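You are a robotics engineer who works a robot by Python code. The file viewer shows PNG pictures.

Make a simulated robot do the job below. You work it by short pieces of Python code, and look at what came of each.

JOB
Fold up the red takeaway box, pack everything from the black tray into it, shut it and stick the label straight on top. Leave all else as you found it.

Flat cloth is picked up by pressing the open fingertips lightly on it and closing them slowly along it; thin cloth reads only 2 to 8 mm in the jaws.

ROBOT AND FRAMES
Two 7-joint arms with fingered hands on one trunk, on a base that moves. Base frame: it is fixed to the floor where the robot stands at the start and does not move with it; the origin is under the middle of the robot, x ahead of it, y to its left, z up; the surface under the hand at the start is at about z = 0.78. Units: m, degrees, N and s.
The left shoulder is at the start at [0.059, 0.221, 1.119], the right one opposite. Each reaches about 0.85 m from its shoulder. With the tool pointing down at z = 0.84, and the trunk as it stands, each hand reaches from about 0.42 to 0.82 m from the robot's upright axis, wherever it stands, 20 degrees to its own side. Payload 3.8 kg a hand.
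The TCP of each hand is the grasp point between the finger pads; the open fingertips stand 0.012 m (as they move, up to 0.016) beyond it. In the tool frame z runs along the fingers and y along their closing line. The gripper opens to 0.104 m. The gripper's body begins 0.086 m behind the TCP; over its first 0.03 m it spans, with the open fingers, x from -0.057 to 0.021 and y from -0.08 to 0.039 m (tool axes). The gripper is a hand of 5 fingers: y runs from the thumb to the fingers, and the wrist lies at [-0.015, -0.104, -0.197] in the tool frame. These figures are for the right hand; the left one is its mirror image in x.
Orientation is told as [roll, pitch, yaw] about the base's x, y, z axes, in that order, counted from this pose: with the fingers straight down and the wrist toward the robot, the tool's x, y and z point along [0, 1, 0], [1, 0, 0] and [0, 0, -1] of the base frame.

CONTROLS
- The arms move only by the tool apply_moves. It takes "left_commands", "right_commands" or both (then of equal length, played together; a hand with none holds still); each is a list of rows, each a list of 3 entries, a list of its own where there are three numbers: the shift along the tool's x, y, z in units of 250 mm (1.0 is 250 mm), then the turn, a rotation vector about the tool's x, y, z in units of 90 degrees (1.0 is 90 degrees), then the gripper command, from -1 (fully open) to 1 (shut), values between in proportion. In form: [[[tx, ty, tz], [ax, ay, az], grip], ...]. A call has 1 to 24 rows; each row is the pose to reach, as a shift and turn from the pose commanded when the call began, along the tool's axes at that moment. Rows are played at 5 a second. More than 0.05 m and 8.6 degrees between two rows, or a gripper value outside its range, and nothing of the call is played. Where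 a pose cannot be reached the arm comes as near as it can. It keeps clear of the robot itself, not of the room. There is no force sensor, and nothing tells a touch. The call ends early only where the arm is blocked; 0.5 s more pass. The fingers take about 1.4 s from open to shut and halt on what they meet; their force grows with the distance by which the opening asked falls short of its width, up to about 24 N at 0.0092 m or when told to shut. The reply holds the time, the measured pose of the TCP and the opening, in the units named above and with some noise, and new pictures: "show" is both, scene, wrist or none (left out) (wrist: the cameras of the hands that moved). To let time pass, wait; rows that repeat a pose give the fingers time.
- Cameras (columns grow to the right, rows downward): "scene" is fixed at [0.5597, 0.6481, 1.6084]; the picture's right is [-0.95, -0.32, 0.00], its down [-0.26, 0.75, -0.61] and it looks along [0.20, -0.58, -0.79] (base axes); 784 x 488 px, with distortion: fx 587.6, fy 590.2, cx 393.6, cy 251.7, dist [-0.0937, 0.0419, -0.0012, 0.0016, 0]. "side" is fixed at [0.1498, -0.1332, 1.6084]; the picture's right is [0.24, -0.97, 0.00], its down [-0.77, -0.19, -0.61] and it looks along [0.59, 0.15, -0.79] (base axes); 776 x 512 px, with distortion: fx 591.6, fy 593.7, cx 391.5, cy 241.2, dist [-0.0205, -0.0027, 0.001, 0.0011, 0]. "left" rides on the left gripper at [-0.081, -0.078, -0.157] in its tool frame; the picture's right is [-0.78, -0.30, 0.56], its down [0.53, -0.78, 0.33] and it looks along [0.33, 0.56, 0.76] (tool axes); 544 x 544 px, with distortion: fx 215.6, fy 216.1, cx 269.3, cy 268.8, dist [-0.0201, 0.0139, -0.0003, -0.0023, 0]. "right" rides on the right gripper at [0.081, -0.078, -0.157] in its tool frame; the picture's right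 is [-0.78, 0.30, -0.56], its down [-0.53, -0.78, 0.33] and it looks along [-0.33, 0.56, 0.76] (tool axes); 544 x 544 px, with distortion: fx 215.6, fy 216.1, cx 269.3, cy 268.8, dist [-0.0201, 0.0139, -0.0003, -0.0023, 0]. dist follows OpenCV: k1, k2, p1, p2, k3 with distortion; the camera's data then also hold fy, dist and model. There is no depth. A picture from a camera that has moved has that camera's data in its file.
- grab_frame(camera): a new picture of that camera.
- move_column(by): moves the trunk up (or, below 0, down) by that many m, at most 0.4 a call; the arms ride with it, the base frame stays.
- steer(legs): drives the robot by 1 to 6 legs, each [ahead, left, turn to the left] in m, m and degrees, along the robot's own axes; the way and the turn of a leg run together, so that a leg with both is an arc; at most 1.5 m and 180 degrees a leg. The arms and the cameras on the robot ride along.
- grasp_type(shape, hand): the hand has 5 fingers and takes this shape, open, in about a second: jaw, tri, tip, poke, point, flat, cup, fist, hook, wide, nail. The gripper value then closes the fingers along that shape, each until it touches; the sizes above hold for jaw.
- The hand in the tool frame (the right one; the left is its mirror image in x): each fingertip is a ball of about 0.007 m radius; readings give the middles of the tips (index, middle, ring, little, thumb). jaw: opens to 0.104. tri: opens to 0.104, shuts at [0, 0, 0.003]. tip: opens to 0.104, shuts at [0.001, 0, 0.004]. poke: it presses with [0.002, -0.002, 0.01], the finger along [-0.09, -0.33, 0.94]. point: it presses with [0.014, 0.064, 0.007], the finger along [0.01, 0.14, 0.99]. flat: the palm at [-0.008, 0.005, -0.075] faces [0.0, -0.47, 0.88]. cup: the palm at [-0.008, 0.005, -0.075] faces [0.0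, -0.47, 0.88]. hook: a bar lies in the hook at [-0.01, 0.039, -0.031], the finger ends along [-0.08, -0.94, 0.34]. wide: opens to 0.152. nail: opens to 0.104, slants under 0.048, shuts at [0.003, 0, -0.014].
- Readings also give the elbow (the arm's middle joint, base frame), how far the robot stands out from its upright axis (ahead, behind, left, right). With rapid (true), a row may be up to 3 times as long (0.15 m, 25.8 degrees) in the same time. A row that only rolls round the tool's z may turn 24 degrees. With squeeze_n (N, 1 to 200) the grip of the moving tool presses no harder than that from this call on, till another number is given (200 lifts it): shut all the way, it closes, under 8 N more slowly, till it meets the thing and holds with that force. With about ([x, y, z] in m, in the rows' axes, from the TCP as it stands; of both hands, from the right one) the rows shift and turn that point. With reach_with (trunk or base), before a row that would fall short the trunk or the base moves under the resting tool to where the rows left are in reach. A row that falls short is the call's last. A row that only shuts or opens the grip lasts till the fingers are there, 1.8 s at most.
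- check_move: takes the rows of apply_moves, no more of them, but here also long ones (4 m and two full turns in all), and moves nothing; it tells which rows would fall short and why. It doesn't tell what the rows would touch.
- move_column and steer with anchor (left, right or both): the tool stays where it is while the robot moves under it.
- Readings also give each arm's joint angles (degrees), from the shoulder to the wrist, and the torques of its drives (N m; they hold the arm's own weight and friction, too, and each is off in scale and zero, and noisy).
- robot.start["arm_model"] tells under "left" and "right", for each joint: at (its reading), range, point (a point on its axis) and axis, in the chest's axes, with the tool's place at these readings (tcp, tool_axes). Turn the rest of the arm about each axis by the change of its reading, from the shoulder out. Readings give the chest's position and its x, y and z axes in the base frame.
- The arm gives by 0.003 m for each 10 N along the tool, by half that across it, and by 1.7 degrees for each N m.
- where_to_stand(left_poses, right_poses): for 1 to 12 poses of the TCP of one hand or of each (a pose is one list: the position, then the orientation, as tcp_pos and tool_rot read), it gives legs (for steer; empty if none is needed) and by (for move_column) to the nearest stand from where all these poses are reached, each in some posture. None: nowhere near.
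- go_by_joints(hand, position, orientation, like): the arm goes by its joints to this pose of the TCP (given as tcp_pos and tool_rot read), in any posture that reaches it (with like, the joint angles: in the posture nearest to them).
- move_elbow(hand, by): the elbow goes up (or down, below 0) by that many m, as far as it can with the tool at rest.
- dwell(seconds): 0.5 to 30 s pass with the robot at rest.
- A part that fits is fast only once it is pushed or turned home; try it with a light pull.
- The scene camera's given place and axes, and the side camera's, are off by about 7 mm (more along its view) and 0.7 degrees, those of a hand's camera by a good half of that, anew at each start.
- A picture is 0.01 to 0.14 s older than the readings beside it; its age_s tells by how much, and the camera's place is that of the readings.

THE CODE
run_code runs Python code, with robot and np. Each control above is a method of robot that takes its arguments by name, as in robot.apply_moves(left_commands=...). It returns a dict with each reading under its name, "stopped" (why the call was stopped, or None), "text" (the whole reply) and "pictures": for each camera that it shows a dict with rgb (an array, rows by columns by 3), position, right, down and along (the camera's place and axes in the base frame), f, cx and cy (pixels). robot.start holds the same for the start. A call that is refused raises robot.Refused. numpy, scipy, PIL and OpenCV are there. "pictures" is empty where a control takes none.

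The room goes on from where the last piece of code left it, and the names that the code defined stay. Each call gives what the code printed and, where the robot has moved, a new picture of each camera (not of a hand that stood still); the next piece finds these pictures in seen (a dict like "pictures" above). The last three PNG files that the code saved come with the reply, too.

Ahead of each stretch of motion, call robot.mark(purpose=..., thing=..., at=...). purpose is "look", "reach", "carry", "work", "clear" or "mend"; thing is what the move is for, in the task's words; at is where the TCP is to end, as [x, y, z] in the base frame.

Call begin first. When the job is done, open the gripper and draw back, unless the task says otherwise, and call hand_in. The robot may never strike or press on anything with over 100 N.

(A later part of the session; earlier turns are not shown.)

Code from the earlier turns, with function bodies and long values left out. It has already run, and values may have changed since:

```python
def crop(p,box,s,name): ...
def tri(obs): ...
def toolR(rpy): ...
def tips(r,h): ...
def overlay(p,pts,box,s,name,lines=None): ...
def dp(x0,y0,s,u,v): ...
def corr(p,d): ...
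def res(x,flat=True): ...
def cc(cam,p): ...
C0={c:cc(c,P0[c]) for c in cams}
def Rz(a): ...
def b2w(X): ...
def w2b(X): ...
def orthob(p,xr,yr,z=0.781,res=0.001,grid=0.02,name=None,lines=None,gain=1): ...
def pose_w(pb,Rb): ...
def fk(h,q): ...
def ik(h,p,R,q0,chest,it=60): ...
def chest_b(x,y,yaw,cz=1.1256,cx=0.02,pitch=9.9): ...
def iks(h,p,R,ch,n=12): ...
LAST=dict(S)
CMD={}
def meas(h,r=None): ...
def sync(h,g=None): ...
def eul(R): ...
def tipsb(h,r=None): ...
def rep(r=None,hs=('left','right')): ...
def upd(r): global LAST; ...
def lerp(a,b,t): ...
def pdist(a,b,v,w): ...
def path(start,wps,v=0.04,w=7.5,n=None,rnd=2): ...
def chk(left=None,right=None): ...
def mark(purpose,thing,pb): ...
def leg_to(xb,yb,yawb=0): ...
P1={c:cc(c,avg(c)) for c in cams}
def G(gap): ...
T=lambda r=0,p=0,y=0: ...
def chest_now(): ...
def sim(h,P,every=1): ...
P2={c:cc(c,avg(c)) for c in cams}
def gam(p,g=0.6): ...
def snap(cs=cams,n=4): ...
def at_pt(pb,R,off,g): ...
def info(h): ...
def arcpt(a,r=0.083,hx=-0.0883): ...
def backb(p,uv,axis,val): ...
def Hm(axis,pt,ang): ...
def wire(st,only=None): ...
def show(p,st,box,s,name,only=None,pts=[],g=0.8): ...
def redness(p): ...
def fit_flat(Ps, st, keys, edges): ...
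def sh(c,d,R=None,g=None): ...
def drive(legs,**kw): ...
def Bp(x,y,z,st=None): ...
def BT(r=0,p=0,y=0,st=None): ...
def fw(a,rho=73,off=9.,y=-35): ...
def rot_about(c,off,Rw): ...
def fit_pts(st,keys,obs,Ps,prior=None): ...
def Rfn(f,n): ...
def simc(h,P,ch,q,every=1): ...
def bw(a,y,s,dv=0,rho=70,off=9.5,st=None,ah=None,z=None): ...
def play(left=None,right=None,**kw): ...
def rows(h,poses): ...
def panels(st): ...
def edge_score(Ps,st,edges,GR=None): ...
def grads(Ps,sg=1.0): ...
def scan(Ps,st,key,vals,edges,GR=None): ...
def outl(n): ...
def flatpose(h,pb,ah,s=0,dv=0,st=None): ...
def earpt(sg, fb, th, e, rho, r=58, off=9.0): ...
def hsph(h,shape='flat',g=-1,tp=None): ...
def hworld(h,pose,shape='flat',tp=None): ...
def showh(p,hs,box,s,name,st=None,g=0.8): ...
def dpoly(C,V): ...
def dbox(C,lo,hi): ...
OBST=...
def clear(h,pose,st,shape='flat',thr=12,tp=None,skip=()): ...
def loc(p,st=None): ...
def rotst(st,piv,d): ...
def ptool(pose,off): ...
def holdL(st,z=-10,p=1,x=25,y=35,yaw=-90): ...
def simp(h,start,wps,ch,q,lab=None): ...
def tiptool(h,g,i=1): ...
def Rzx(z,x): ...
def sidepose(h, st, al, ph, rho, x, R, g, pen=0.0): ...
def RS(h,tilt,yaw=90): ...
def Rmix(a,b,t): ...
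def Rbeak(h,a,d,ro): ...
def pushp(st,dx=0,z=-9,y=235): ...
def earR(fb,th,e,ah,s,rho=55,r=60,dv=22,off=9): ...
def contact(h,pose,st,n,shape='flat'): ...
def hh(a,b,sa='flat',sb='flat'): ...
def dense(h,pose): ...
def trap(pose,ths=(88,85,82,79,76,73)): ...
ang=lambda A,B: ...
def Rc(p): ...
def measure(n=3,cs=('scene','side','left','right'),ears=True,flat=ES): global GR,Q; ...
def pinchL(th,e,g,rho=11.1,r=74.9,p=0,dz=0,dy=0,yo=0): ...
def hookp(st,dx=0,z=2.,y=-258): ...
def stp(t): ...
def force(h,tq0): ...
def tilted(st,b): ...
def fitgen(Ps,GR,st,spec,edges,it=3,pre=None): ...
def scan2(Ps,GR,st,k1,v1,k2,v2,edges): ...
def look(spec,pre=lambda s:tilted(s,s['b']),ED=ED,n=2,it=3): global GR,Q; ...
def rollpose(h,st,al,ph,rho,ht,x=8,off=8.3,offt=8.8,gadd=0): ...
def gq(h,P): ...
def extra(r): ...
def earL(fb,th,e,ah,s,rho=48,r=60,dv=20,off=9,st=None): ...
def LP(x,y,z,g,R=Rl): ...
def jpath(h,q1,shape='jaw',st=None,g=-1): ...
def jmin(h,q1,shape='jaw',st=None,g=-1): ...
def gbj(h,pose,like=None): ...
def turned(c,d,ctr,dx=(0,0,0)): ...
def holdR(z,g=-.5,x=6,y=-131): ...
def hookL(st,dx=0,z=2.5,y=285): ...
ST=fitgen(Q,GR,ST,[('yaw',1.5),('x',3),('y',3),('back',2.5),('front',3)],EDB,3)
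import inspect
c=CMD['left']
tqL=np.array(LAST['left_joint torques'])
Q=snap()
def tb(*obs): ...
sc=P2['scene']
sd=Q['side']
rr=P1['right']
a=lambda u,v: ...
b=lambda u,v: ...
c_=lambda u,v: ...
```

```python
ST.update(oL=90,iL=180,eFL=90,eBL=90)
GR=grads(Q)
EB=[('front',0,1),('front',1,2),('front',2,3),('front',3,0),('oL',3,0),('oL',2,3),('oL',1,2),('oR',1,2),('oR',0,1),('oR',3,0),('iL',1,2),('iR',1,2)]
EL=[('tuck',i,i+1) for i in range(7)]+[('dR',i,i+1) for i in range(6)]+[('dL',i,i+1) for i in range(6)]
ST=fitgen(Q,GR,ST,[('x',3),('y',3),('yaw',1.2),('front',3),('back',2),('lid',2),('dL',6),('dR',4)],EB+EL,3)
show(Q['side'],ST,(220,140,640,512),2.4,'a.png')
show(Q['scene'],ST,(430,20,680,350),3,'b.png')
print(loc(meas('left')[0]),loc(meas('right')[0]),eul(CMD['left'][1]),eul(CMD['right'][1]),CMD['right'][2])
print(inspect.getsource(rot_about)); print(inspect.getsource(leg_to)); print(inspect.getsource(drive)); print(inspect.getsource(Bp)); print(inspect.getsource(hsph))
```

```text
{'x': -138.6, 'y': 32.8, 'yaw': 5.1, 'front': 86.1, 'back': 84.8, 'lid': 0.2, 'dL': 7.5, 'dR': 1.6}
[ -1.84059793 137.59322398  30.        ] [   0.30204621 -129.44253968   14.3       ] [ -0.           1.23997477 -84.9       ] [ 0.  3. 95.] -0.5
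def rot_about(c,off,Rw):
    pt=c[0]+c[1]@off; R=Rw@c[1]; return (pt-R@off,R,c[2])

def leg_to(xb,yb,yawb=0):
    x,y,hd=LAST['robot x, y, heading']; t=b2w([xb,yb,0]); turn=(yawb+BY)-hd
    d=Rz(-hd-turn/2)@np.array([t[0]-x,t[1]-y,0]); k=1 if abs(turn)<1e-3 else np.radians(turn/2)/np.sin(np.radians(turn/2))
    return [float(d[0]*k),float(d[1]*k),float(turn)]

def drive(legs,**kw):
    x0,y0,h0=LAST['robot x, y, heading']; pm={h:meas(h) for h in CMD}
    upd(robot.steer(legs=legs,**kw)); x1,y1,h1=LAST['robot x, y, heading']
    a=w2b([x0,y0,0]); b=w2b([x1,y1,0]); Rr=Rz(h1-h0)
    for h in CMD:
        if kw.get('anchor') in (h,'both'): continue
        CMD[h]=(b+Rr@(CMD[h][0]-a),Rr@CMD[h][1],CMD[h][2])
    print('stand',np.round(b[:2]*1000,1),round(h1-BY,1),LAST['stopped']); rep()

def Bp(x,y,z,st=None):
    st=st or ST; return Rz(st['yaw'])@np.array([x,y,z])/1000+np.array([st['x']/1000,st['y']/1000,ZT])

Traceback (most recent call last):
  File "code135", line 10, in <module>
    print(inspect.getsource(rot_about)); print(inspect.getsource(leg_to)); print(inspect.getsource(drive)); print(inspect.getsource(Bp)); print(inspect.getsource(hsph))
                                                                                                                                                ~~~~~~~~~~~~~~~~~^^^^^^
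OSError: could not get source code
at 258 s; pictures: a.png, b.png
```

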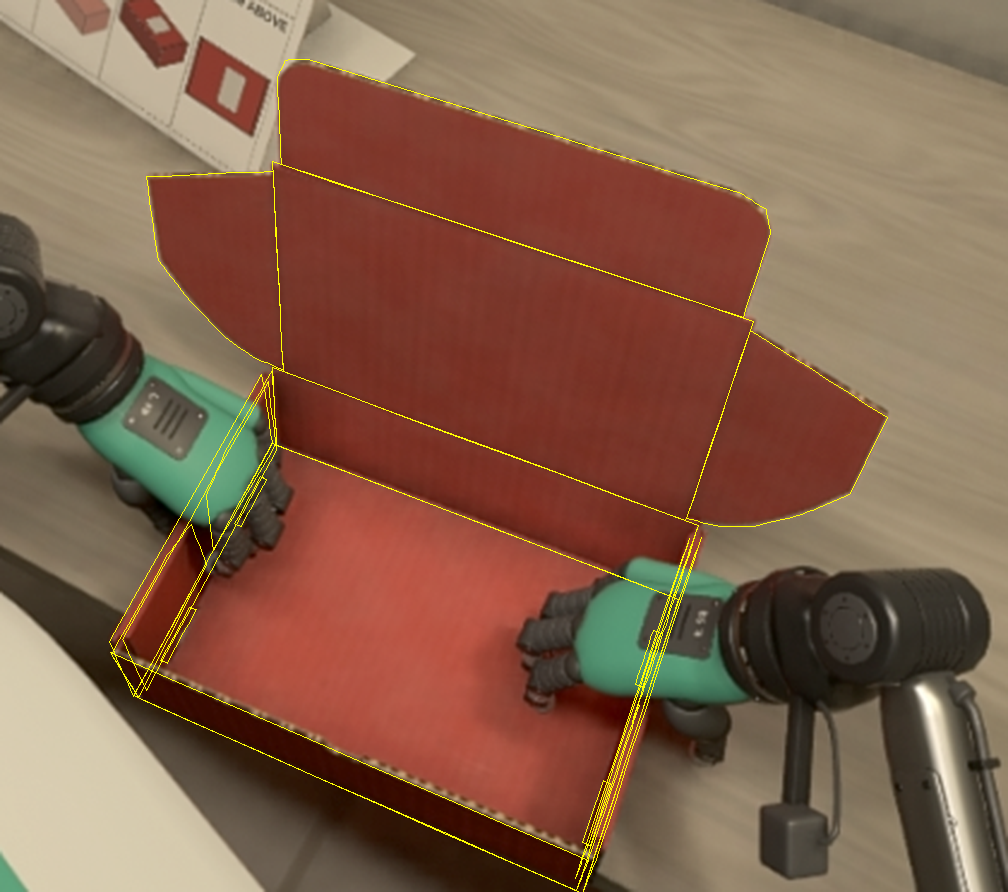

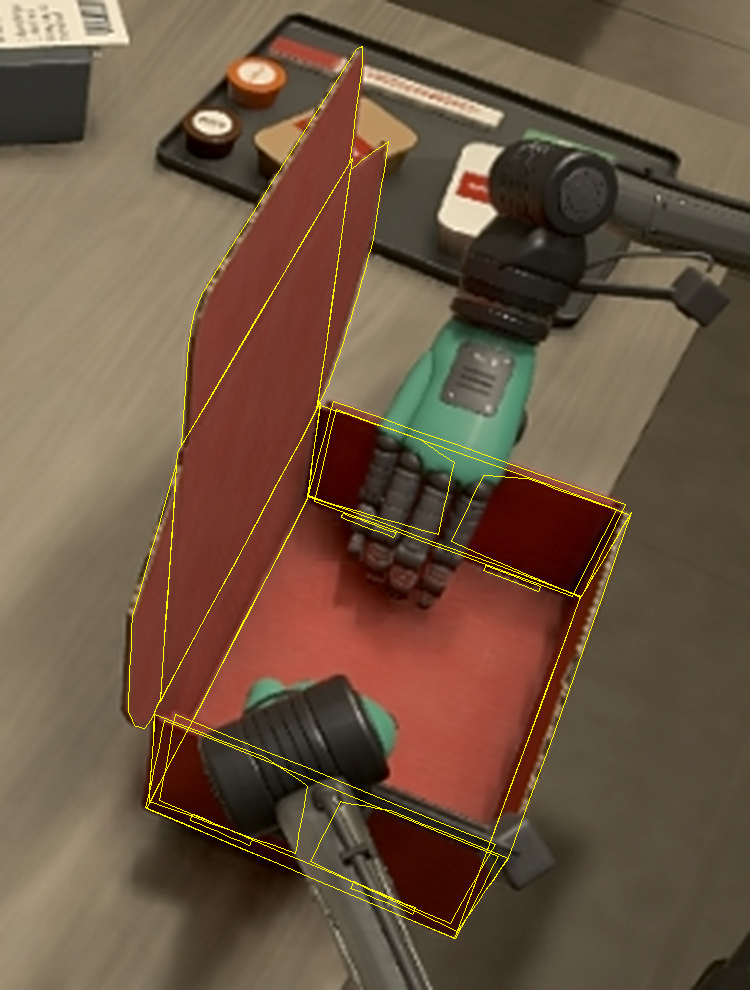

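```python
def Ryz(y,z):
    z=np.array(z,float); z/=np.linalg.norm(z); y=np.array(y,float); y-=z*(y@z); y/=np.linalg.norm(y); return np.stack([np.cross(y,z),y,z],1)
def lidframe(st):
    M=panels(st)['Mlid']; return (M@np.array([174,0,0,1]))[:3]/1000,M[:3,0],M[:3,1],M[:3,2]   # hinge, up, left, inner normal
def dustpose(h,st,lid,th,psi,g=1,u=132,r=54,pit=0,out=0):
    sg=1 if h=='left' else -1; s=dict(st,lid=lid,**{'dL' if sg>0 else 'dR':th}); o,eu,ey,en=lidframe(s)
    t=np.radians(th); p=np.radians(psi); q=np.radians(pit)
    P=o+(eu*u+sg*ey*127+r*(sg*ey*np.cos(t)+en*np.sin(t)))/1000
    z=-(sg*ey*np.cos(p)+en*np.sin(p)); y=-en*np.cos(p)+sg*ey*np.sin(p); z=z*np.cos(q)-eu*np.sin(q)
    R=Ryz(y,z); return at_pt(P-z*out/1000,R,[0,0,.003],g),s
SN=dict(ST,x=-20,y=-50,yaw=0,back=86,front=87)
ch=chest_b(-.52,-.09,0)
for h,q0 in (('left',[-10,50,10,110,110,-70,-40]),('right',[10,-50,-10,110,-110,-70,40])):
    print(h,LAST[h+'_joint angles'],[j['range'] for j in robot.start['arm_model'][h]['joints']] if 'joints' in robot.start['arm_model'][h] else robot.start['arm_model'][h].keys())
KD=[(0,0,0,0),(0,15,30,0),(0,45,50,0),(0,70,62,0),(0,92,68,0),(20,92,68,-15),(42,92,68,-30)]
for h in ('left','right'):
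    W=[dustpose(h,SN,l,t,p,pit=pt) for l,t,p,pt in KD]
    for w,s in W: print(np.round(w[0]*1000),np.round(eul(w[1])),clear(h,w,s,'jaw',thr=8))
    simp(h,meas(h)+(1,),[w for w,s in W],ch,LAST[h+'_joint angles'])
```

```text
left [-8.0, 66.9, 5.4, 127.1, 89.6, -66.2, -46.9] dict_keys(['at', 'range', 'point', 'axis', 'slides', 'tcp', 'tool_axes'])
right [47.9, 24.8, -45.0, 97.1, 74.8, -87.5, -56.5] dict_keys(['at', 'range', 'point', 'axis', 'slides', 'tcp', 'tool_axes'])
[ 86. 134. 996.] [-90.   4.   0.] {'dL': 'index -1'}
[ 71. 132. 997.] [-88.   3.  30.] {'dL': 'little -2'}
[ 46. 117. 999.] [-87.   3.  50.] {'dL': 'index -1'}
[  33.   97. 1000.] [-86.   2.  62.] {'dL': 'middle -1'}
[  29.   76. 1000.] [-86.   1.  68.] {'dL': 'thumb -2'}
[-14.  76. 975.] [-120.   -6.   69.] {'front': 'wrist 0', 'eFL': 'palm 2', 'dL': 'middle -3', 'oL': 'palm -1', 'iL': 'palm -2'}
[-48.  76. 932.] [-156.  -13.   72.] {'base': 'wrist -31', 'front': 'wrist -21', 'eFL': 'palm -19', 'dL': 'ring -5', 'oL': 'palm -19', 'iL': 'palm -19', 'table': 'wrist -52'}
  l 0 [ 86 134 996] [ 35  46 -13  84 125 -50  20] e0.0/0.0 elb [-0.35  0.33  0.94] wr [-0.02  0.33  0.99]
  l 1 [ 71 132 997] [ 50  79 -57 115 134  14  34] e0.0/0.1 elb [-0.4   0.41  1.07] wr [-0.12  0.25  1.  ]
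  l 2 [ 46 117 999] [ 55  76 -66 131 157  51   8] e0.0/0.1 elb [-0.39  0.41  1.06] wr [-0.17  0.16  1.  ]
  l 3 [  33   97 1000] [ 55  65 -68 134 157  75   0] e0.0/0.0 elb [-0.35  0.39  1.02] wr [-0.19  0.1   1.  ]
  l 4 [  29   76 1000] [ 55  56 -69 133 155  87  -5] e0.0/0.0 elb [-0.32  0.36  1.  ] wr [-0.19  0.05  1.  ]
  l 5 [-14  76 975] [ 46  49 -80 116 107  93  28] e0.0/0.0 elb [-0.33  0.33  0.95] wr [-0.2   0.05  0.85]
  l 6 [-48  76 932] [ 42  30 -78  77  78 112  58] e0.0/0.0 elb [-0.31  0.25  0.9 ] wr [-0.13  0.04  0.73]
[  86. -234.  996.] [90.  4.  0.] {'dR': 'index -1'}
[  71. -232.  997.] [ 88.   3. -30.] {'dR': 'little -2'}
[  46. -217.  999.] [ 87.   3. -50.] {'dR': 'index -1'}
[  33. -197. 1000.] [ 86.   2. -62.] {'dR': 'index -1'}
[  29. -176. 1000.] [ 86.   1. -68.] {'dR': 'thumb -2'}
[ -14. -176.  975.] [120.  -6. -69.] {'front': 'wrist 0', 'eFR': 'palm 2', 'dR': 'middle -3', 'oR': 'palm -1', 'iR': 'palm -2'}
[ -48. -176.  932.] [156. -13. -72.] {'base': 'wrist -31', 'front': 'wrist -21', 'eFR': 'palm -19', 'dR': 'ring -5', 'oR': 'palm -19', 'iR': 'palm -19', 'table': 'wrist -52'}
  r 0 [  86 -234  996] [ 33  29  -5  91  99 -52  33] e0.0/0.0 elb [-0.33 -0.45  0.89] wr [-0.02 -0.43  0.99]
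  r 1 [  71 -232  997] [ 15  22  -4 119  39 -35  81] e0.0/0.2 elb [-0.41 -0.42  0.85] wr [-0.12 -0.35  1.  ]
  r 2 [  46 -217  999] [  5  -6  -7 130  -6 -41  89] e0.0/0.0 elb [-0.45 -0.28  0.83] wr [-0.17 -0.26  1.  ]
  r 3 [  33 -197 1000] [ -1 -20 -16 130 -39 -37 100] e0.0/0.0 elb [-0.48 -0.2   0.85] wr [-0.19 -0.2   1.  ]
  r 4 [  29 -176 1000] [  0 -20 -24 127 -60 -42 117] e0.0/0.0 elb [-0.48 -0.2   0.85] wr [-0.19 -0.15  1.  ]
  r 5 [ -14 -176  975] [ -2   9 -30 122 -89 -47 169] e66.6/66.6 elb [-0.52 -0.28  0.83] wr [-0.22 -0.17  0.91]
  r 6 [ -48 -176  932] [  52   31  -95  107  -97 -112  169] e164.8/167.2 elb [-0.29 -0.42  0.91] wr [-0.23 -0.11  0.81]
at 258 s; pictures: none, as the robot has not moved
```

```python
print(robot.start['arm_model']['left']['range'],robot.start['arm_model']['right']['range'])
KD=[(0,0,0,10),(0,15,30,10),(0,45,48,10),(0,70,60,12),(0,92,66,15),(20,92,66,30),(40,92,66,45)]
for h,q0 in (('left',[20,30,-10,90,90,-50,20]),('right',[33,29,-5,91,99,-52,33])):
    W=[dustpose(h,SN,l,t,p,pit=pt) for l,t,p,pt in KD]
    for w,s in W: print(np.round(w[0]*1000),np.round(eul(w[1])),clear(h,w,s,'jaw',thr=8))
    simp(h,W[0][0],[w for w,s in W],ch,q0)
```

```text
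[[-66.0, 170.0], [-23.0, 147.0], [-147.0, 147.0], [2.0, 144.0], [-164.0, 164.0], [-115.0, 115.0], [-172.0, 172.0]] [[-66.0, 170.0], [-23.0, 147.0], [-147.0, 147.0], [2.0, 144.0], [-164.0, 164.0], [-115.0, 115.0], [-172.0, 172.0]]
[ 86. 134. 996.] [-80.   4.  -0.] {'dL': 'middle -1'}
[ 71. 132. 998.] [-78.   3.  30.] {'dL': 'ring -3'}
[ 46. 117. 999.] [-77.   3.  48.] {'dL': 'middle -1'}
[  33.   97. 1000.] [-75.   2.  60.] {'dL': 'index -2'}
[  30.   76. 1001.] [-71.   2.  66.] {'dL': 'index -3'}
[-14.  76. 977.] [-75.  -6.  67.] {'dL': 'index -4'}
[-47.  76. 940.] [-79. -14.  70.] {'dL': 'index -4'}
  l 0 [ 86 134 996] [ 37  37  -2  85 101 -62  29] e0.0/0.0 elb [-0.33  0.31  0.92] wr [-0.02  0.33  1.02]
  l 1 [ 71 132 998] [ 15  40   2 117  54 -39  78] e0.0/0.1 elb [-0.41  0.32  0.9 ] wr [-0.12  0.25  1.03]
  l 2 [ 46 117 999] [ 10  23   1 132  12 -52  98] e0.0/0.0 elb [-0.43  0.24  0.85] wr [-0.17  0.17  1.03]
  l 3 [  33   97 1000] [ 11  11  -9 137 -15 -63 104] e0.0/0.0 elb [-0.43  0.18  0.83] wr [-0.19  0.1   1.04]
  l 4 [  30   76 1001] [ 14   6 -16 136 -28 -72 105] e0.0/0.0 elb [-0.41  0.15  0.83] wr [-0.19  0.06  1.05]
  l 5 [-14  76 977] [ -1  10 -20 141 -43 -60 114] e0.0/0.0 elb [-0.49  0.17  0.83] wr [-0.24  0.05  1.  ]
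  l 6 [-47  76 940] [-14  12 -23 138 -68 -49 132] e0.0/0.0 elb [-0.55  0.18  0.84] wr [-0.27  0.04  0.94]
[  86. -234.  996.] [80.  4.  0.] {'dR': 'middle -1'}
[  71. -232.  998.] [ 78.   3. -30.] {'dR': 'ring -3'}
[  46. -217.  999.] [ 77.   3. -48.] {'dR': 'middle -1'}
[  33. -197. 1000.] [ 75.   2. -60.] {'dR': 'index -2'}
[  30. -176. 1001.] [ 71.   2. -66.] {'dR': 'index -3'}
[ -14. -176.  977.] [ 75.  -6. -67.] {'dR': 'index -4'}
[ -47. -176.  940.] [ 79. -14. -70.] {'dR': 'index -4'}
  r 0 [  86 -234  996] [ 36  34  -9  93  93 -54  37] e0.0/0.0 elb [-0.32 -0.47  0.91] wr [-0.02 -0.43  1.02]
  r 1 [  71 -232  998] [ 20  30  -7 121  35 -44  88] e0.0/0.1 elb [-0.39 -0.46  0.87] wr [-0.12 -0.35  1.03]
  r 2 [  46 -217  999] [ 14  13 -12 132  -5 -57 101] e0.0/0.0 elb [-0.41 -0.37  0.84] wr [-0.17 -0.27  1.03]
  r 3 [  33 -197 1000] [ 14   2 -22 133 -31 -66 107] e0.0/0.0 elb [-0.41 -0.31  0.83] wr [-0.19 -0.2   1.04]
  r 4 [  30 -176 1001] [ 16  -4 -29 130 -43 -73 108] e0.0/0.0 elb [-0.4  -0.28  0.83] wr [-0.19 -0.16  1.05]
  r 5 [ -14 -176  977] [  5   4 -35 134 -57 -66 118] e0.0/0.0 elb [-0.46 -0.31  0.83] wr [-0.24 -0.15  1.  ]
  r 6 [ -47 -176  940] [ -3  10 -40 131 -76 -62 134] e0.0/0.0 elb [-0.5  -0.34  0.83] wr [-0.27 -0.14  0.94]
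at 258 s; pictures: none, as the robot has not moved
```

```python
pl=meas('left')[0]; cl=(np.array([pl[0],pl[1],0.8122]),CMD['left'][1],1)
RR=Rz(ST['yaw'])@RS('right',1.2); cr=(Bp(-1,-137.5,30.5),RR,1)
Pr=[(Bp(0,-131,14),Rmix(CMD['right'][1],RR,.4),CMD['right'][2]),(Bp(0,-135,24),Rmix(CMD['right'][1],RR,.8),-0.1),(cr[0],RR,0.3),cr]
mark('reach','right side wall of the box',cr[0])
play(left=[cl],right=Pr)
upd(robot.dwell(seconds=0.6)); rep(); info('right')
```

```text
left p [-151.4  170.1  812.1] rpy [  0.    1.1 -85. ] err [ 1.2  0.4 -0.1] [-0.1 -0.  -0.1] gap 0.0108 jaw q [-8, 67, 6, 127, 90, -67, -46]
right p [-127.3 -105.6  811.2] rpy [ 0.3  1.4 95.7] err [ 0.1 -1.4 -0.8] [-0.2  0.3  0.6] gap 0.0084 jaw q [49, 26, -44, 99, 77, -90, -56]
left p [-151.5  170.   812. ] rpy [  0.    1.1 -85. ] err [ 1.2  0.3 -0.2] [-0.1 -0.  -0.1] gap 0.0108 jaw q [-8, 67, 6, 127, 90, -67, -46]
right p [-127.3 -105.5  811.5] rpy [ 0.3  1.4 95.7] err [ 0.  -1.3 -0.5] [-0.2  0.3  0.6] gap 0.0084 jaw q [49, 26, -44, 99, 77, -90, -56]
right tips_tool [[5.3, 13.1, 3.9], [-11.1, 14.0, 3.9], [-28.2, 13.2, 0.6], [-42.9, 13.6, -12.2], [0.3, -5.2, 2.7]] 
   tips [[-133.9, -93.1, 807.3], [-117.7, -90.6, 807.2], [-100.6, -89.6, 810.4], [-86.0, -87.5, 823.1], [-127.1, -110.8, 808.9]] 
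   tq [12.39, 0.25, 6.27, 4.06, 0.3, 0.41, 0.13]
at 262 s; pictures: scene, right, side
```

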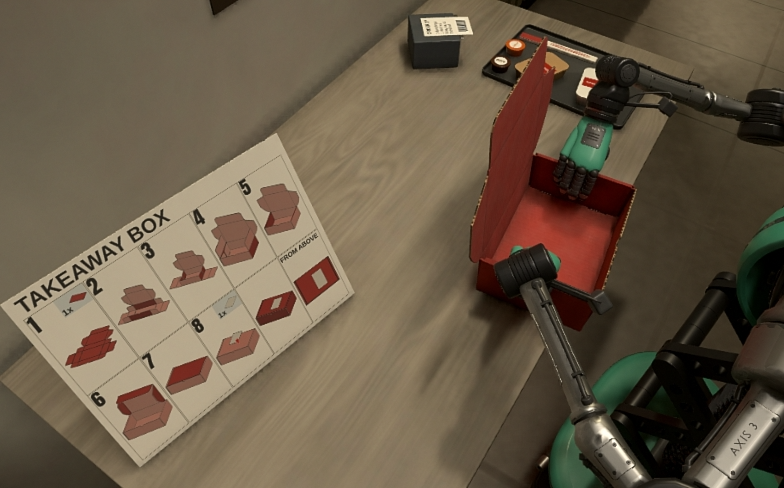

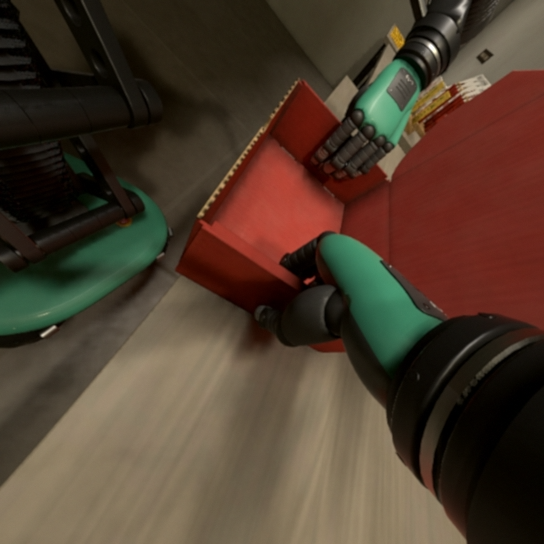

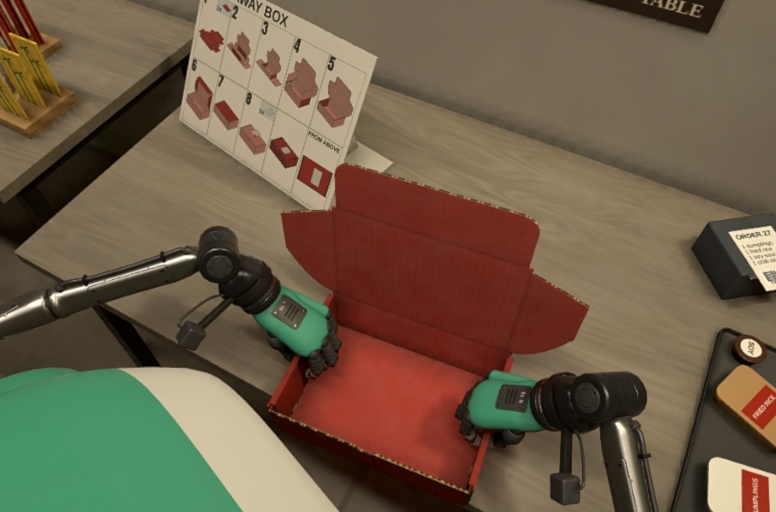

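```python
Q=snap(); GR=grads(Q)
ST=fitgen(Q,GR,ST,[('x',4),('y',3),('yaw',1.5),('front',2),('back',2),('lid',2),('dL',3),('dR',3)],EB+EL,3)
HL=loc(CMD['left'][0]); HR=loc(CMD['right'][0]); RLb=Rz(-ST['yaw'])@CMD['left'][1]; RRb=Rz(-ST['yaw'])@CMD['right'][1]
print(HL,HR,[ (k,v) for k,v in LAST.items() if 'stands' in k or 'reach' in k or 'out' in k])
SN=dict(ST,x=48,y=-68,yaw=0)
mark('carry','the red box',Bp(*HR,st=SN))
play(left=[sh(CMD['left'],[0,0,.006]),sh(CMD['left'],[0,0,.013])],right=[sh(CMD['right'],[0,0,.006]),sh(CMD['right'],[0,0,.013])])
drive([leg_to(-.505,-.09,0)])
print(LAST['text'][-700:])
```

```text
{'x': -134.6, 'y': 34.3, 'yaw': 5.9, 'front': 85.6, 'back': 84.8, 'lid': 0.2, 'dL': 7.1, 'dR': 2.8}
[ -3.97288969 136.52696107  30.7       ] [  -7.13330837 -138.54939241   30.5       ] [('stands out', [0.54, 0.38, 0.569, 0.408])]
left p [-151.3  171.3  825.7] rpy [ -0.1   1.1 -85. ] err [1.3 1.6 0.5] [-0.1  0.1 -0.1] gap 0.0104 jaw q [-8, 68, 8, 128, 91, -68, -45]
right p [-128.4 -105.   825.8] rpy [ 0.4  1.3 95.7] err [-1.  -0.7  0.8] [-0.1  0.4  0.6] gap 0.0079 jaw q [50, 26, -43, 100, 78, -92, -54]
stand [-500.5  -89.8] 0.0 None
left p [-145.4  147.8  825.6] rpy [  0.    0.9 -74. ] err [-5.2 -2.3  0.4] [-0.3 -0.1 -0.4] gap 0.0092 jaw q [-8, 68, 8, 128, 91, -68, -45]
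right p [ -67.6 -118.4  826.9] rpy [  0.3   1.6 106.8] err [-5.8 -4.9  1.9] [-0.5  0.2  0.4] gap 0.0079 jaw q [50, 26, -43, 100, 78, -92, -54]
tcp_pos: [0.5086, -0.2198, 0.8269]
right_tool_rot: [0.3, 1.6, 92.3]
right_finger_gap: 0.0079
right_shape: jaw
right_fingertips: [[0.0053, 0.0131, 0.0039], [-0.0099, 0.014, 0.004], [-0.0268, 0.0136, -0.0003], [-0.0432, 0.0129, -0.0122], [0.0003, -0.0052, 0.0027]]
right_joint angles: [50.1, 25.8, -43.0, 99.6, 77.7, -91.5, -54.2]
right_joint torques: [12.89, 0.42, 6.44, 3.58, 0.08, 0.29, 0.14]
right_elbow: [0.2522, -0.4645, 0.9277]
trunk travel left (down, up): [-0.202, 0.255]
robot x, y, heading: [0.0967, -0.0837, -14.5]
stands out: [0.539, 0.387, 0.571, 0.407]
chest position: [0.11, -0.0877, 1.1282]
chest axes: [[0.9531, -0.2508, -0.1696], [0.2544, 0.9671, -0.0006], [0.1642, -0.0425, 0.9855]]
at 265 s; pictures: scene, right, left, side
```

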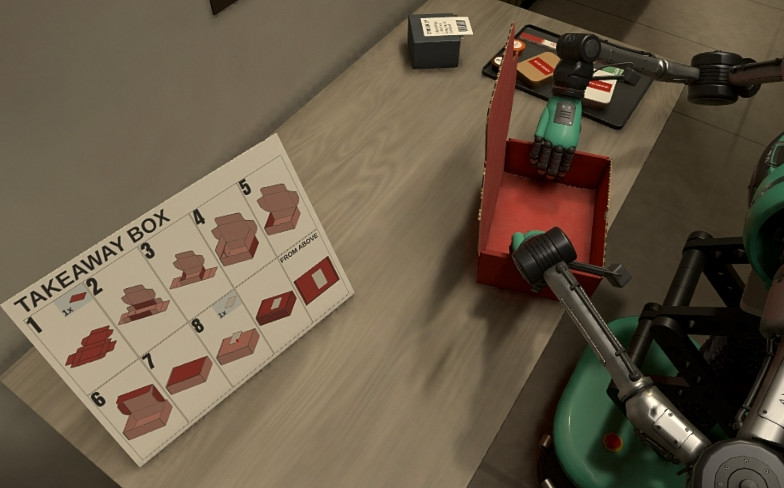

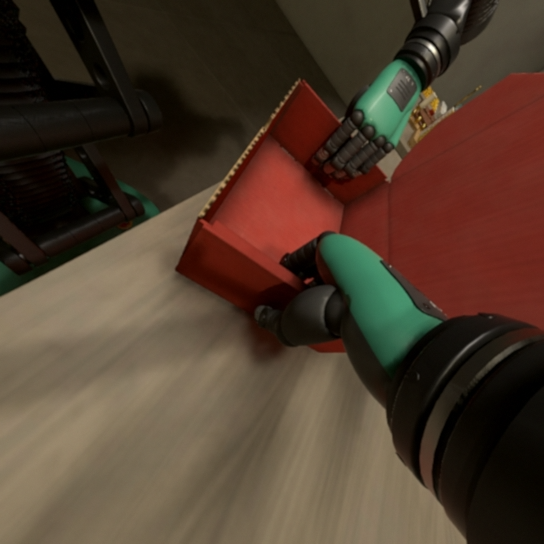

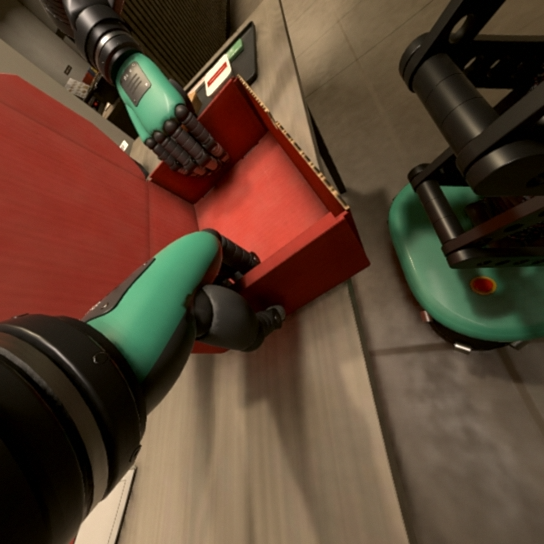

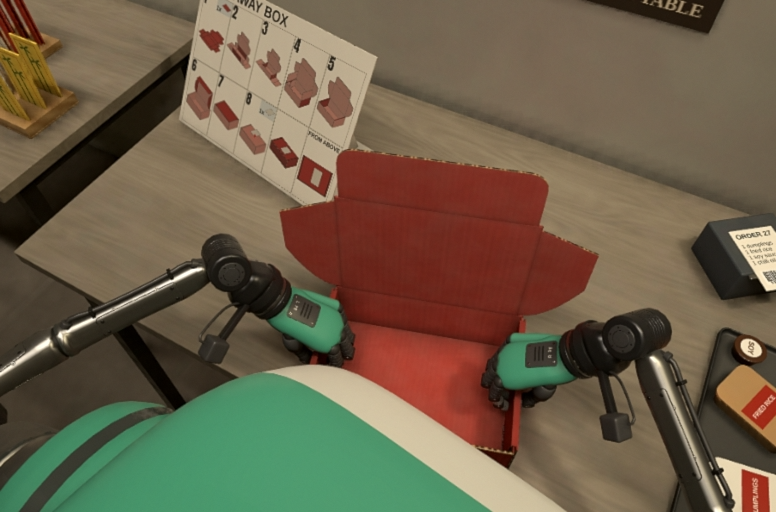

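```python
pl,Rl=meas('left'); pr,Rr_=meas('right')
CMD['left']=(pl-np.array([.001,.0016,.0003]),Rz(-.25)@CMD['left'][1],1); CMD['right']=(pr-np.array([-.001,-.0007,.0008]),Rz(-.25)@CMD['right'][1],1)
d=CMD['left'][0]-CMD['right'][0]; d0=(HL-HR)/1000
yaw=np.degrees(np.arctan2(d[1],d[0])-np.arctan2(d0[1],d0[0])); mid=(CMD['left'][0]+CMD['right'][0])/2-Rz(yaw)@(HL+HR)/2000
S5=dict(ST,x=mid[0]*1000,y=mid[1]*1000,yaw=yaw,z=13.5); print(S5['x'],S5['y'],yaw,np.linalg.norm(d),np.linalg.norm(d0))
Q=snap(); GR=grads(Q)
S6=fitgen(Q,GR,S5,[('x',4),('y',3),('yaw',1.5),('z',3),('front',2),('back',2)],EB+EL,3)
print(chest_now()[0],chest_b(-.5005,-.0898,0)[0])
def carry(h,t,z):
    c=CMD[h]; Rw=Rz(-yaw*t); ctr=mid+(np.array([.048,-.068,mid[2]])-mid)*t
    return (ctr+Rw@(c[0]-mid)+[0,0,z],Rw@c[1],1)
ts=[.08,.22,.38,.54,.70,.85,.95,1,1,1]; zs=[0,0,0,0,0,0,0,-.004,-.010,-.015]
PL=[carry('left',t,z) for t,z in zip(ts,zs)]; PR=[carry('right',t,z) for t,z in zip(ts,zs)]
r=chk(PL,PR)
simp('right',CMD['right'],[PR[-1]],chest_now(),LAST['right_joint angles']);simp('left',CMD['left'],[PL[-1]],chest_now(),LAST['left_joint angles'])
```

```text
-101.5303124610302 16.880250048812645 17.488986194214647 0.2757032619954723 0.2750945809818633
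{'x': -101.8, 'y': 16.0, 'yaw': 17.1, 'z': 10.2, 'front': 85.4, 'back': 84.1}
[-0.48658756 -0.09030833  1.1282    ] [-0.4805 -0.0898  1.1256]
every row is in reach
left fingertips at the last pose, as now bent (base frame): [[0.656, -0.076, 0.807], [0.672, -0.081, 0.807], [0.687, -0.085, 0.812], [0.702, -0.089, 0.823], [0.666, -0.06, 0.811]]
right fingertips at the last pose, as now bent (base frame): [[0.589, -0.319, 0.807], [0.604, -0.322, 0.807], [0.621, -0.327, 0.811], [0.636, -0.331, 0.823], [0.59, -0.338, 0.81]]
  r 0 [  41 -207  811] [ 55  28 -37  80  77 -86 -59] e0.0/0.0 elb [-0.24 -0.43  0.95] wr [ 0.05 -0.31  1.01]
  l 0 [ 44  69 810] [ 55  33 -37  77  81 -88 -66] e0.0/0.1 elb [-0.25  0.27  0.96] wr [0.06 0.17 1.01]
at 265 s; pictures: scene, side
```

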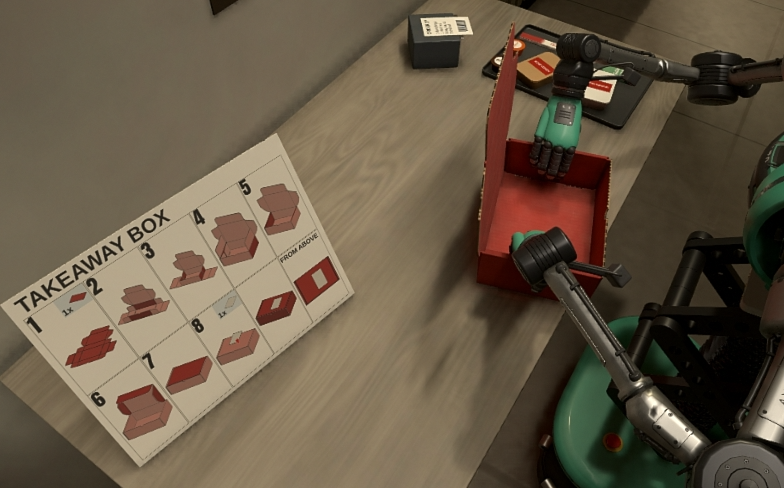

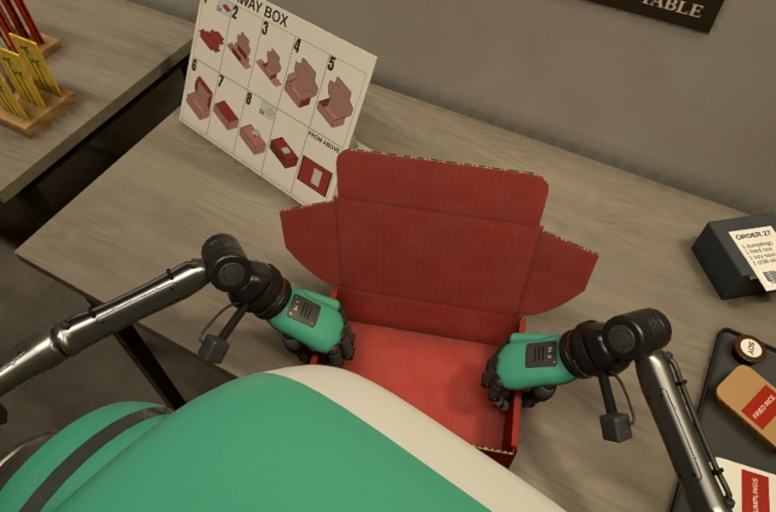

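```python
mark('carry','the red box',PR[-1][0])
play(PL,PR)
mark('clear','the red box',PR[-1][0])
play([sh(CMD['left'],[0,0,.002],g=G(.05)) if G(.05)<1 and G(.05)>-1 else None],[sh(CMD['right'],[0,0,.002],g=G(.05))])
Q=snap(); GR=grads(Q)
ST=fitgen(Q,GR,dict(ST,x=48,y=-68,yaw=0),[('x',4),('y',4),('yaw',1.5),('front',2),('back',2),('lid',2),('dL',3),('dR',3)],EB+EL,3)
show(Q['side'],ST,(300,60,700,460),2.4,'a.png')
crop(gam(Q['right'],.7),(160,60,420,340),3.5,'b.png'); crop(gam(Q['left'],.7),(124,60,384,340),3.5,'c.png')
```

```text
left p [ 44.5  70.1 812.1] rpy [  0.    1.1 -91.8] err [0.4 1.2 1.8] [-0.1  0.  -0.5] gap 0.0085 jaw q [55, 32, -36, 77, 81, -89, -66]
right p [  40.2 -205.9  811.7] rpy [ 0.6  1.5 89.5] err [-0.6  1.   0.6] [-0.3  0.6  0.8] gap 0.0074 jaw q [55, 28, -37, 79, 77, -87, -59]
left p [ 44.7  70.  813.9] rpy [ -0.1   1.  -91.6] err [0.7 1.2 1.6] [-0.2  0.1 -0.3] gap 0.012 jaw q [55, 32, -36, 77, 81, -89, -66]
right p [  39.2 -206.4  813.7] rpy [ 0.7  1.5 89.2] err [-1.6  0.5  0.6] [-0.3  0.7  0.5] gap 0.0111 jaw q [55, 28, -37, 80, 77, -87, -59]
{'x': 48.0, 'y': -66.1, 'yaw': -0.2, 'front': 85.2, 'back': 85.1, 'lid': -0.2, 'dL': 5.6, 'dR': 1.9}
at 269 s; pictures: scene, right, left, side, a.png, b.png, c.png
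```

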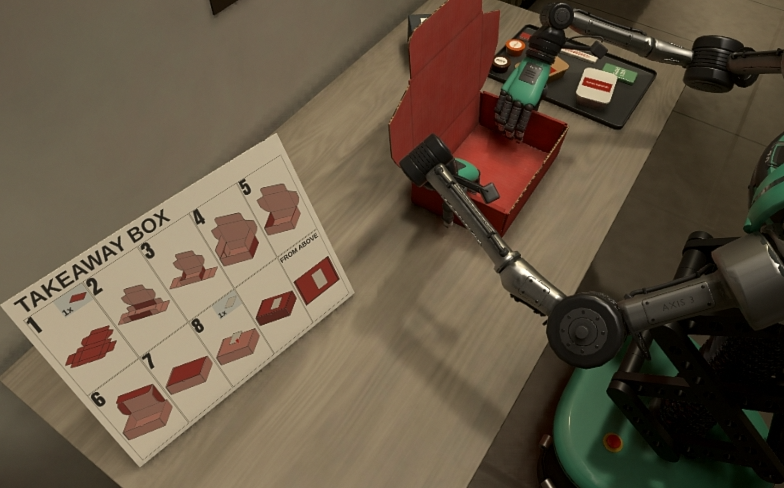

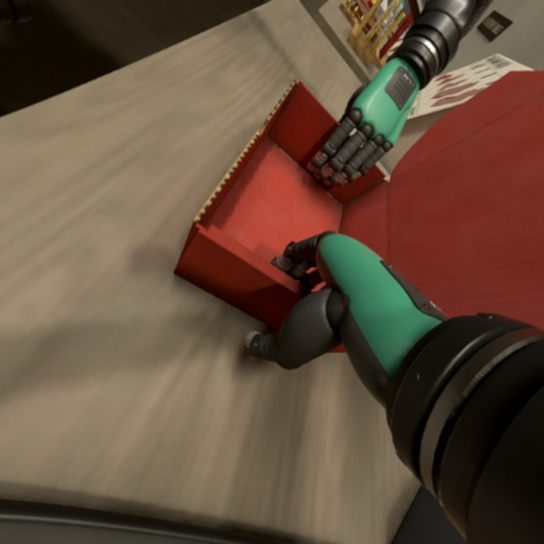

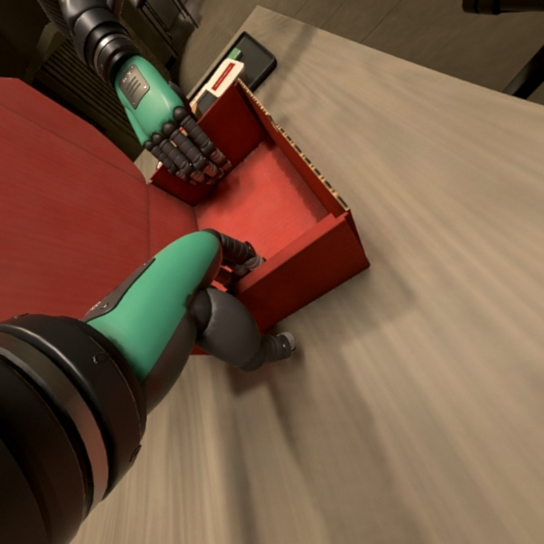

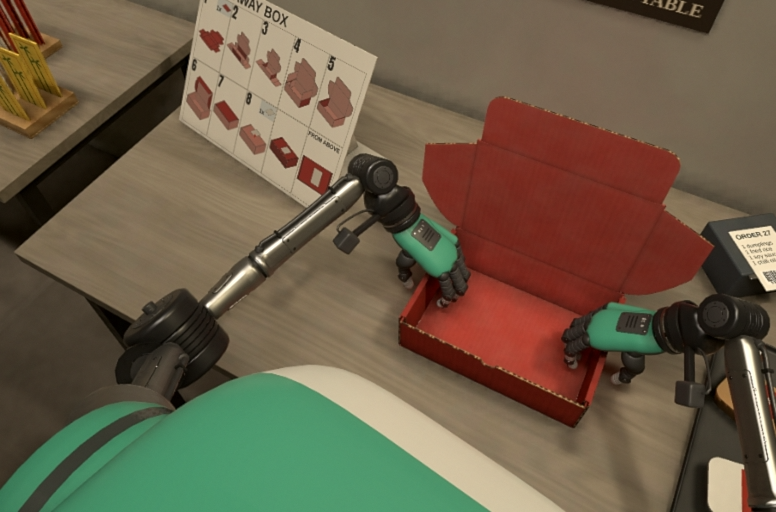

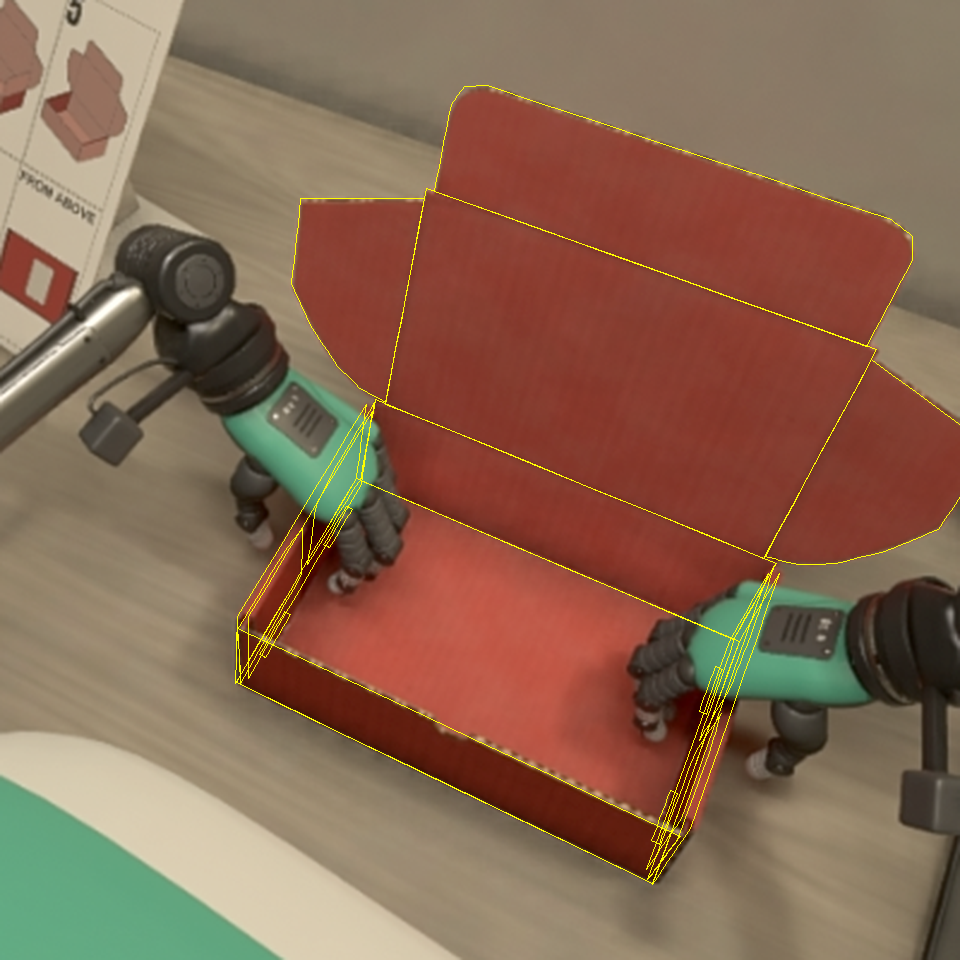

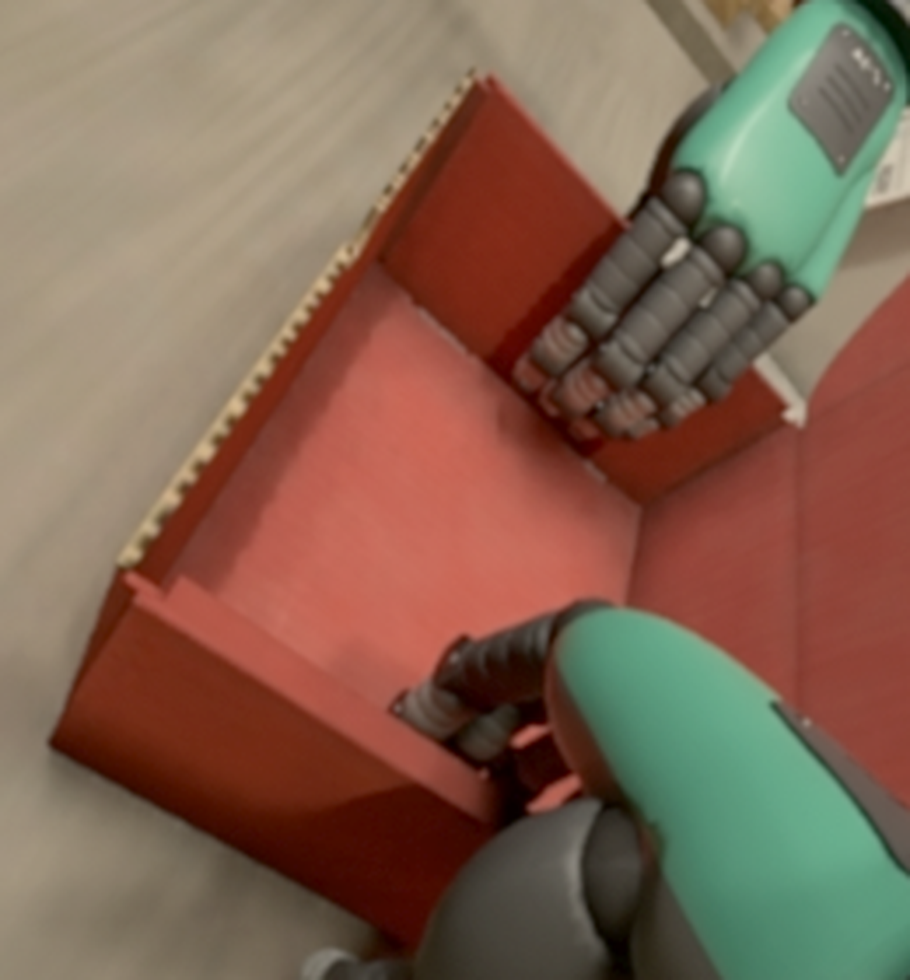

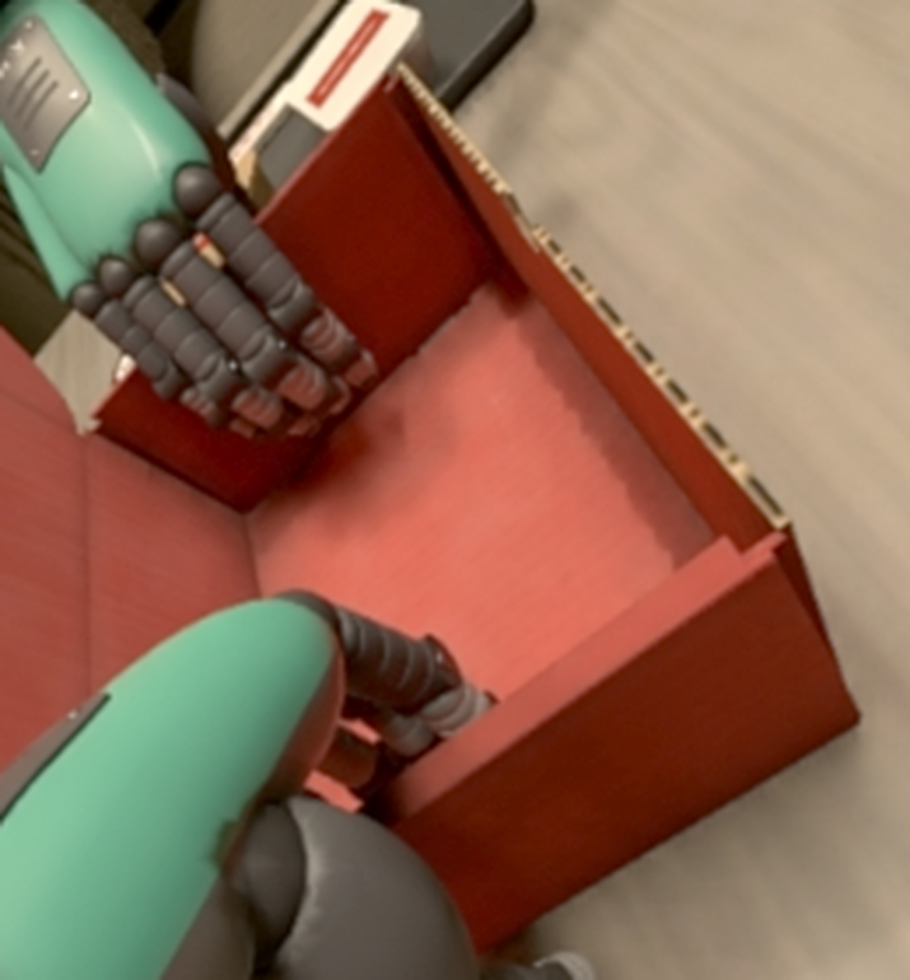

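```python
print(OBST)
def dsign(h,pose,shape='jaw'):
    C,r,N=hworld(h,pose,shape); poly=np.array([[.114,.30,.78],[.26,.269,1.04],[.344,.678,1.04],[.198,.709,.78]])
    d=(dpoly(C,poly)-r)*1000; return N[d.argmin()],round(d.min())
for psi in (0,15,25):
    w,s=dustpose('left',ST,0,0,psi,g=G(.04),pit=10); print(psi,np.round(w[0]*1000),dsign('left',w),clear('left',w,s,'jaw',thr=10))
cL=CMD['left']; cR=CMD['right']
parkL=(np.array([.03,.20,.94]),Rmix(cL[1],dustpose('left',ST,0,0,15,pit=10)[0][1],.45),G(.05))
WLp=[sh(cL,[0,0,.055]),sh(cL,[-.005,.015,.095]),parkL]
preD=(np.array([-.040,-.435,.90]),T(0,0,8),G(.092))
WRp=[sh(cR,[0,0,.055]),sh(cR,[-.005,-.015,.095]),(np.array([-.01,-.32,.925]),T(0,0,55),G(.07)),preD]
PR=path(cR,WRp,v=.035,w=8); PL=path(cL,WLp,v=.035,w=8)
print(len(PL),len(PR))
print([clear('left',w,ST,'jaw',thr=7) for w in PL],dsign('left',parkL),np.round(eul(parkL[1]))); print([clear('right',w,ST,'jaw',thr=7) for w in PR])
simp('left',cL,WLp+[dustpose('left',ST,l,t,p,pit=pt)[0] for l,t,p,pt in KD],chest_now(),LAST['left_joint angles'])
simp('right',cR,WRp,chest_now(),LAST['right_joint angles'])
for x in (10,14,18):
  for tl in (0,-8,8):
    w=(Bp(x,60,18),T(0,tl,0),G(.084)); print(x,tl,np.round(w[1][:,2],2),clear('right',w,ST,'jaw',thr=25))
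```

```text
{'table': ([-0.202, -0.68, 0.74], [0.49, 1.0, 0.78]), 'tray': ([-0.13, -0.62, 0.78], [0.22, -0.355, 0.795]), 'food': ([-0.085, -0.58, 0.78], [0.22, -0.38, 0.835])}
0 [158. 117. 996.] ('palm', 67) {}
15 [158. 117. 996.] ('palm', 79) {}
25 [157. 117. 996.] ('palm', 92) {}
10 13
[{}, {}, {}, {}, {}, {}, {}, {}, {}, {}] ('palm', 109) [-36. -17. -43.]
[{}, {}, {}, {}, {}, {}, {}, {}, {}, {}, {}, {}, {}]
  l 0 [ 44  69 867] [ 60  33 -35  80  83 -93 -61] e0.0/0.0 elb [-0.24  0.28  0.98] wr [0.06 0.17 1.07]
  l 1 [ 39  84 907] [ 62  35 -33  82  85 -97 -59] e0.0/0.0 elb [-0.23  0.28  0.99] wr [0.06 0.18 1.11]
  l 2 [ 30 200 940] [ 46  46  -9  73 107 -90 -32] e0.0/0.0 elb [-0.3   0.34  0.97] wr [0.01 0.39 1.05]
  l 3 [158 117 996] [ 51  35 -13  69 103 -61  24] e0.0/0.0 elb [-0.26  0.29  0.96] wr [0.06 0.31 1.02]
  l 4 [143 115 998] [ 31  45 -14 105  53 -33  84] e0.0/0.2 elb [-0.34  0.33  0.93] wr [-0.04  0.23  1.03]
  l 5 [ 118  101 1000] [ 22  28  -9 120   9 -51 107] e0.0/0.1 elb [-0.36  0.26  0.88] wr [-0.1   0.16  1.04]
  l 6 [ 105   81 1001] [ 23  18 -15 124 -14 -65 113] e0.0/0.0 elb [-0.35  0.21  0.86] wr [-0.11  0.09  1.05]
  l 7 [ 102   60 1001] [ 27  12 -21 123 -25 -74 114] e0.0/0.0 elb [-0.34  0.18  0.85] wr [-0.11  0.04  1.06]
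  l 8 [ 58  60 978] [ 15  17 -25 129 -38 -67 121] e0.0/0.0 elb [-0.39  0.2   0.84] wr [-0.16  0.04  1.01]
  l 9 [ 24  60 942] [  5  20 -29 129 -59 -61 134] e0.0/0.0 elb [-0.45  0.22  0.84] wr [-0.2   0.03  0.94]
  r 0 [  41 -207  868] [ 59  28 -35  83  78 -91 -54] e0.0/0.0 elb [-0.23 -0.44  0.97] wr [ 0.05 -0.31  1.07]
  r 1 [  36 -222  908] [ 62  30 -33  85  81 -96 -52] e0.0/0.0 elb [-0.23 -0.45  0.98] wr [ 0.05 -0.32  1.11]
  r 2 [ -10 -320  925] [ 41  51 -16 110  79 -85 -22] e0.0/0.0 elb [-0.33 -0.53  0.98] wr [-0.06 -0.41  1.12]
  r 3 [ -40 -435  900] [  4  62  13 124  59 -75  17] e0.0/0.0 elb [-0.43 -0.57  0.99] wr [-0.14 -0.46  1.1 ]
10 0 [ 0.  0. -1.] {'base': 'middle 6', 'back': 'middle 14', 'table': 'middle 8'}
10 -8 [ 0.14  0.   -0.99] {'base': 'thumb 0', 'back': 'middle 20', 'table': 'thumb 3'}
10 8 [-0.14  0.   -0.99] {'base': 'middle -1', 'back': 'middle 8', 'table': 'middle 2'}
14 0 [ 0.  0. -1.] {'base': 'middle 6', 'back': 'middle 10', 'lid': 'middle 24', 'table': 'middle 8'}
14 -8 [ 0.14  0.   -0.99] {'base': 'thumb 0', 'back': 'middle 16', 'lid': 'middle 23', 'table': 'thumb 3'}
14 8 [-0.14  0.   -0.99] {'base': 'middle -1', 'back': 'middle 4', 'lid': 'middle 24', 'table': 'middle 2'}
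18 0 [ 0.  0. -1.] {'base': 'middle 6', 'back': 'middle 6', 'lid': 'middle 21', 'table': 'middle 8'}
18 -8 [ 0.14  0.   -0.99] {'base': 'thumb 0', 'back': 'middle 12', 'lid': 'middle 20', 'table': 'thumb 3'}
18 8 [-0.14  0.   -0.99] {'base': 'middle -1', 'back': 'middle 0', 'lid': 'middle 21', 'table': 'middle 2'}
at 269 s; pictures: none, as the robot has not moved
```

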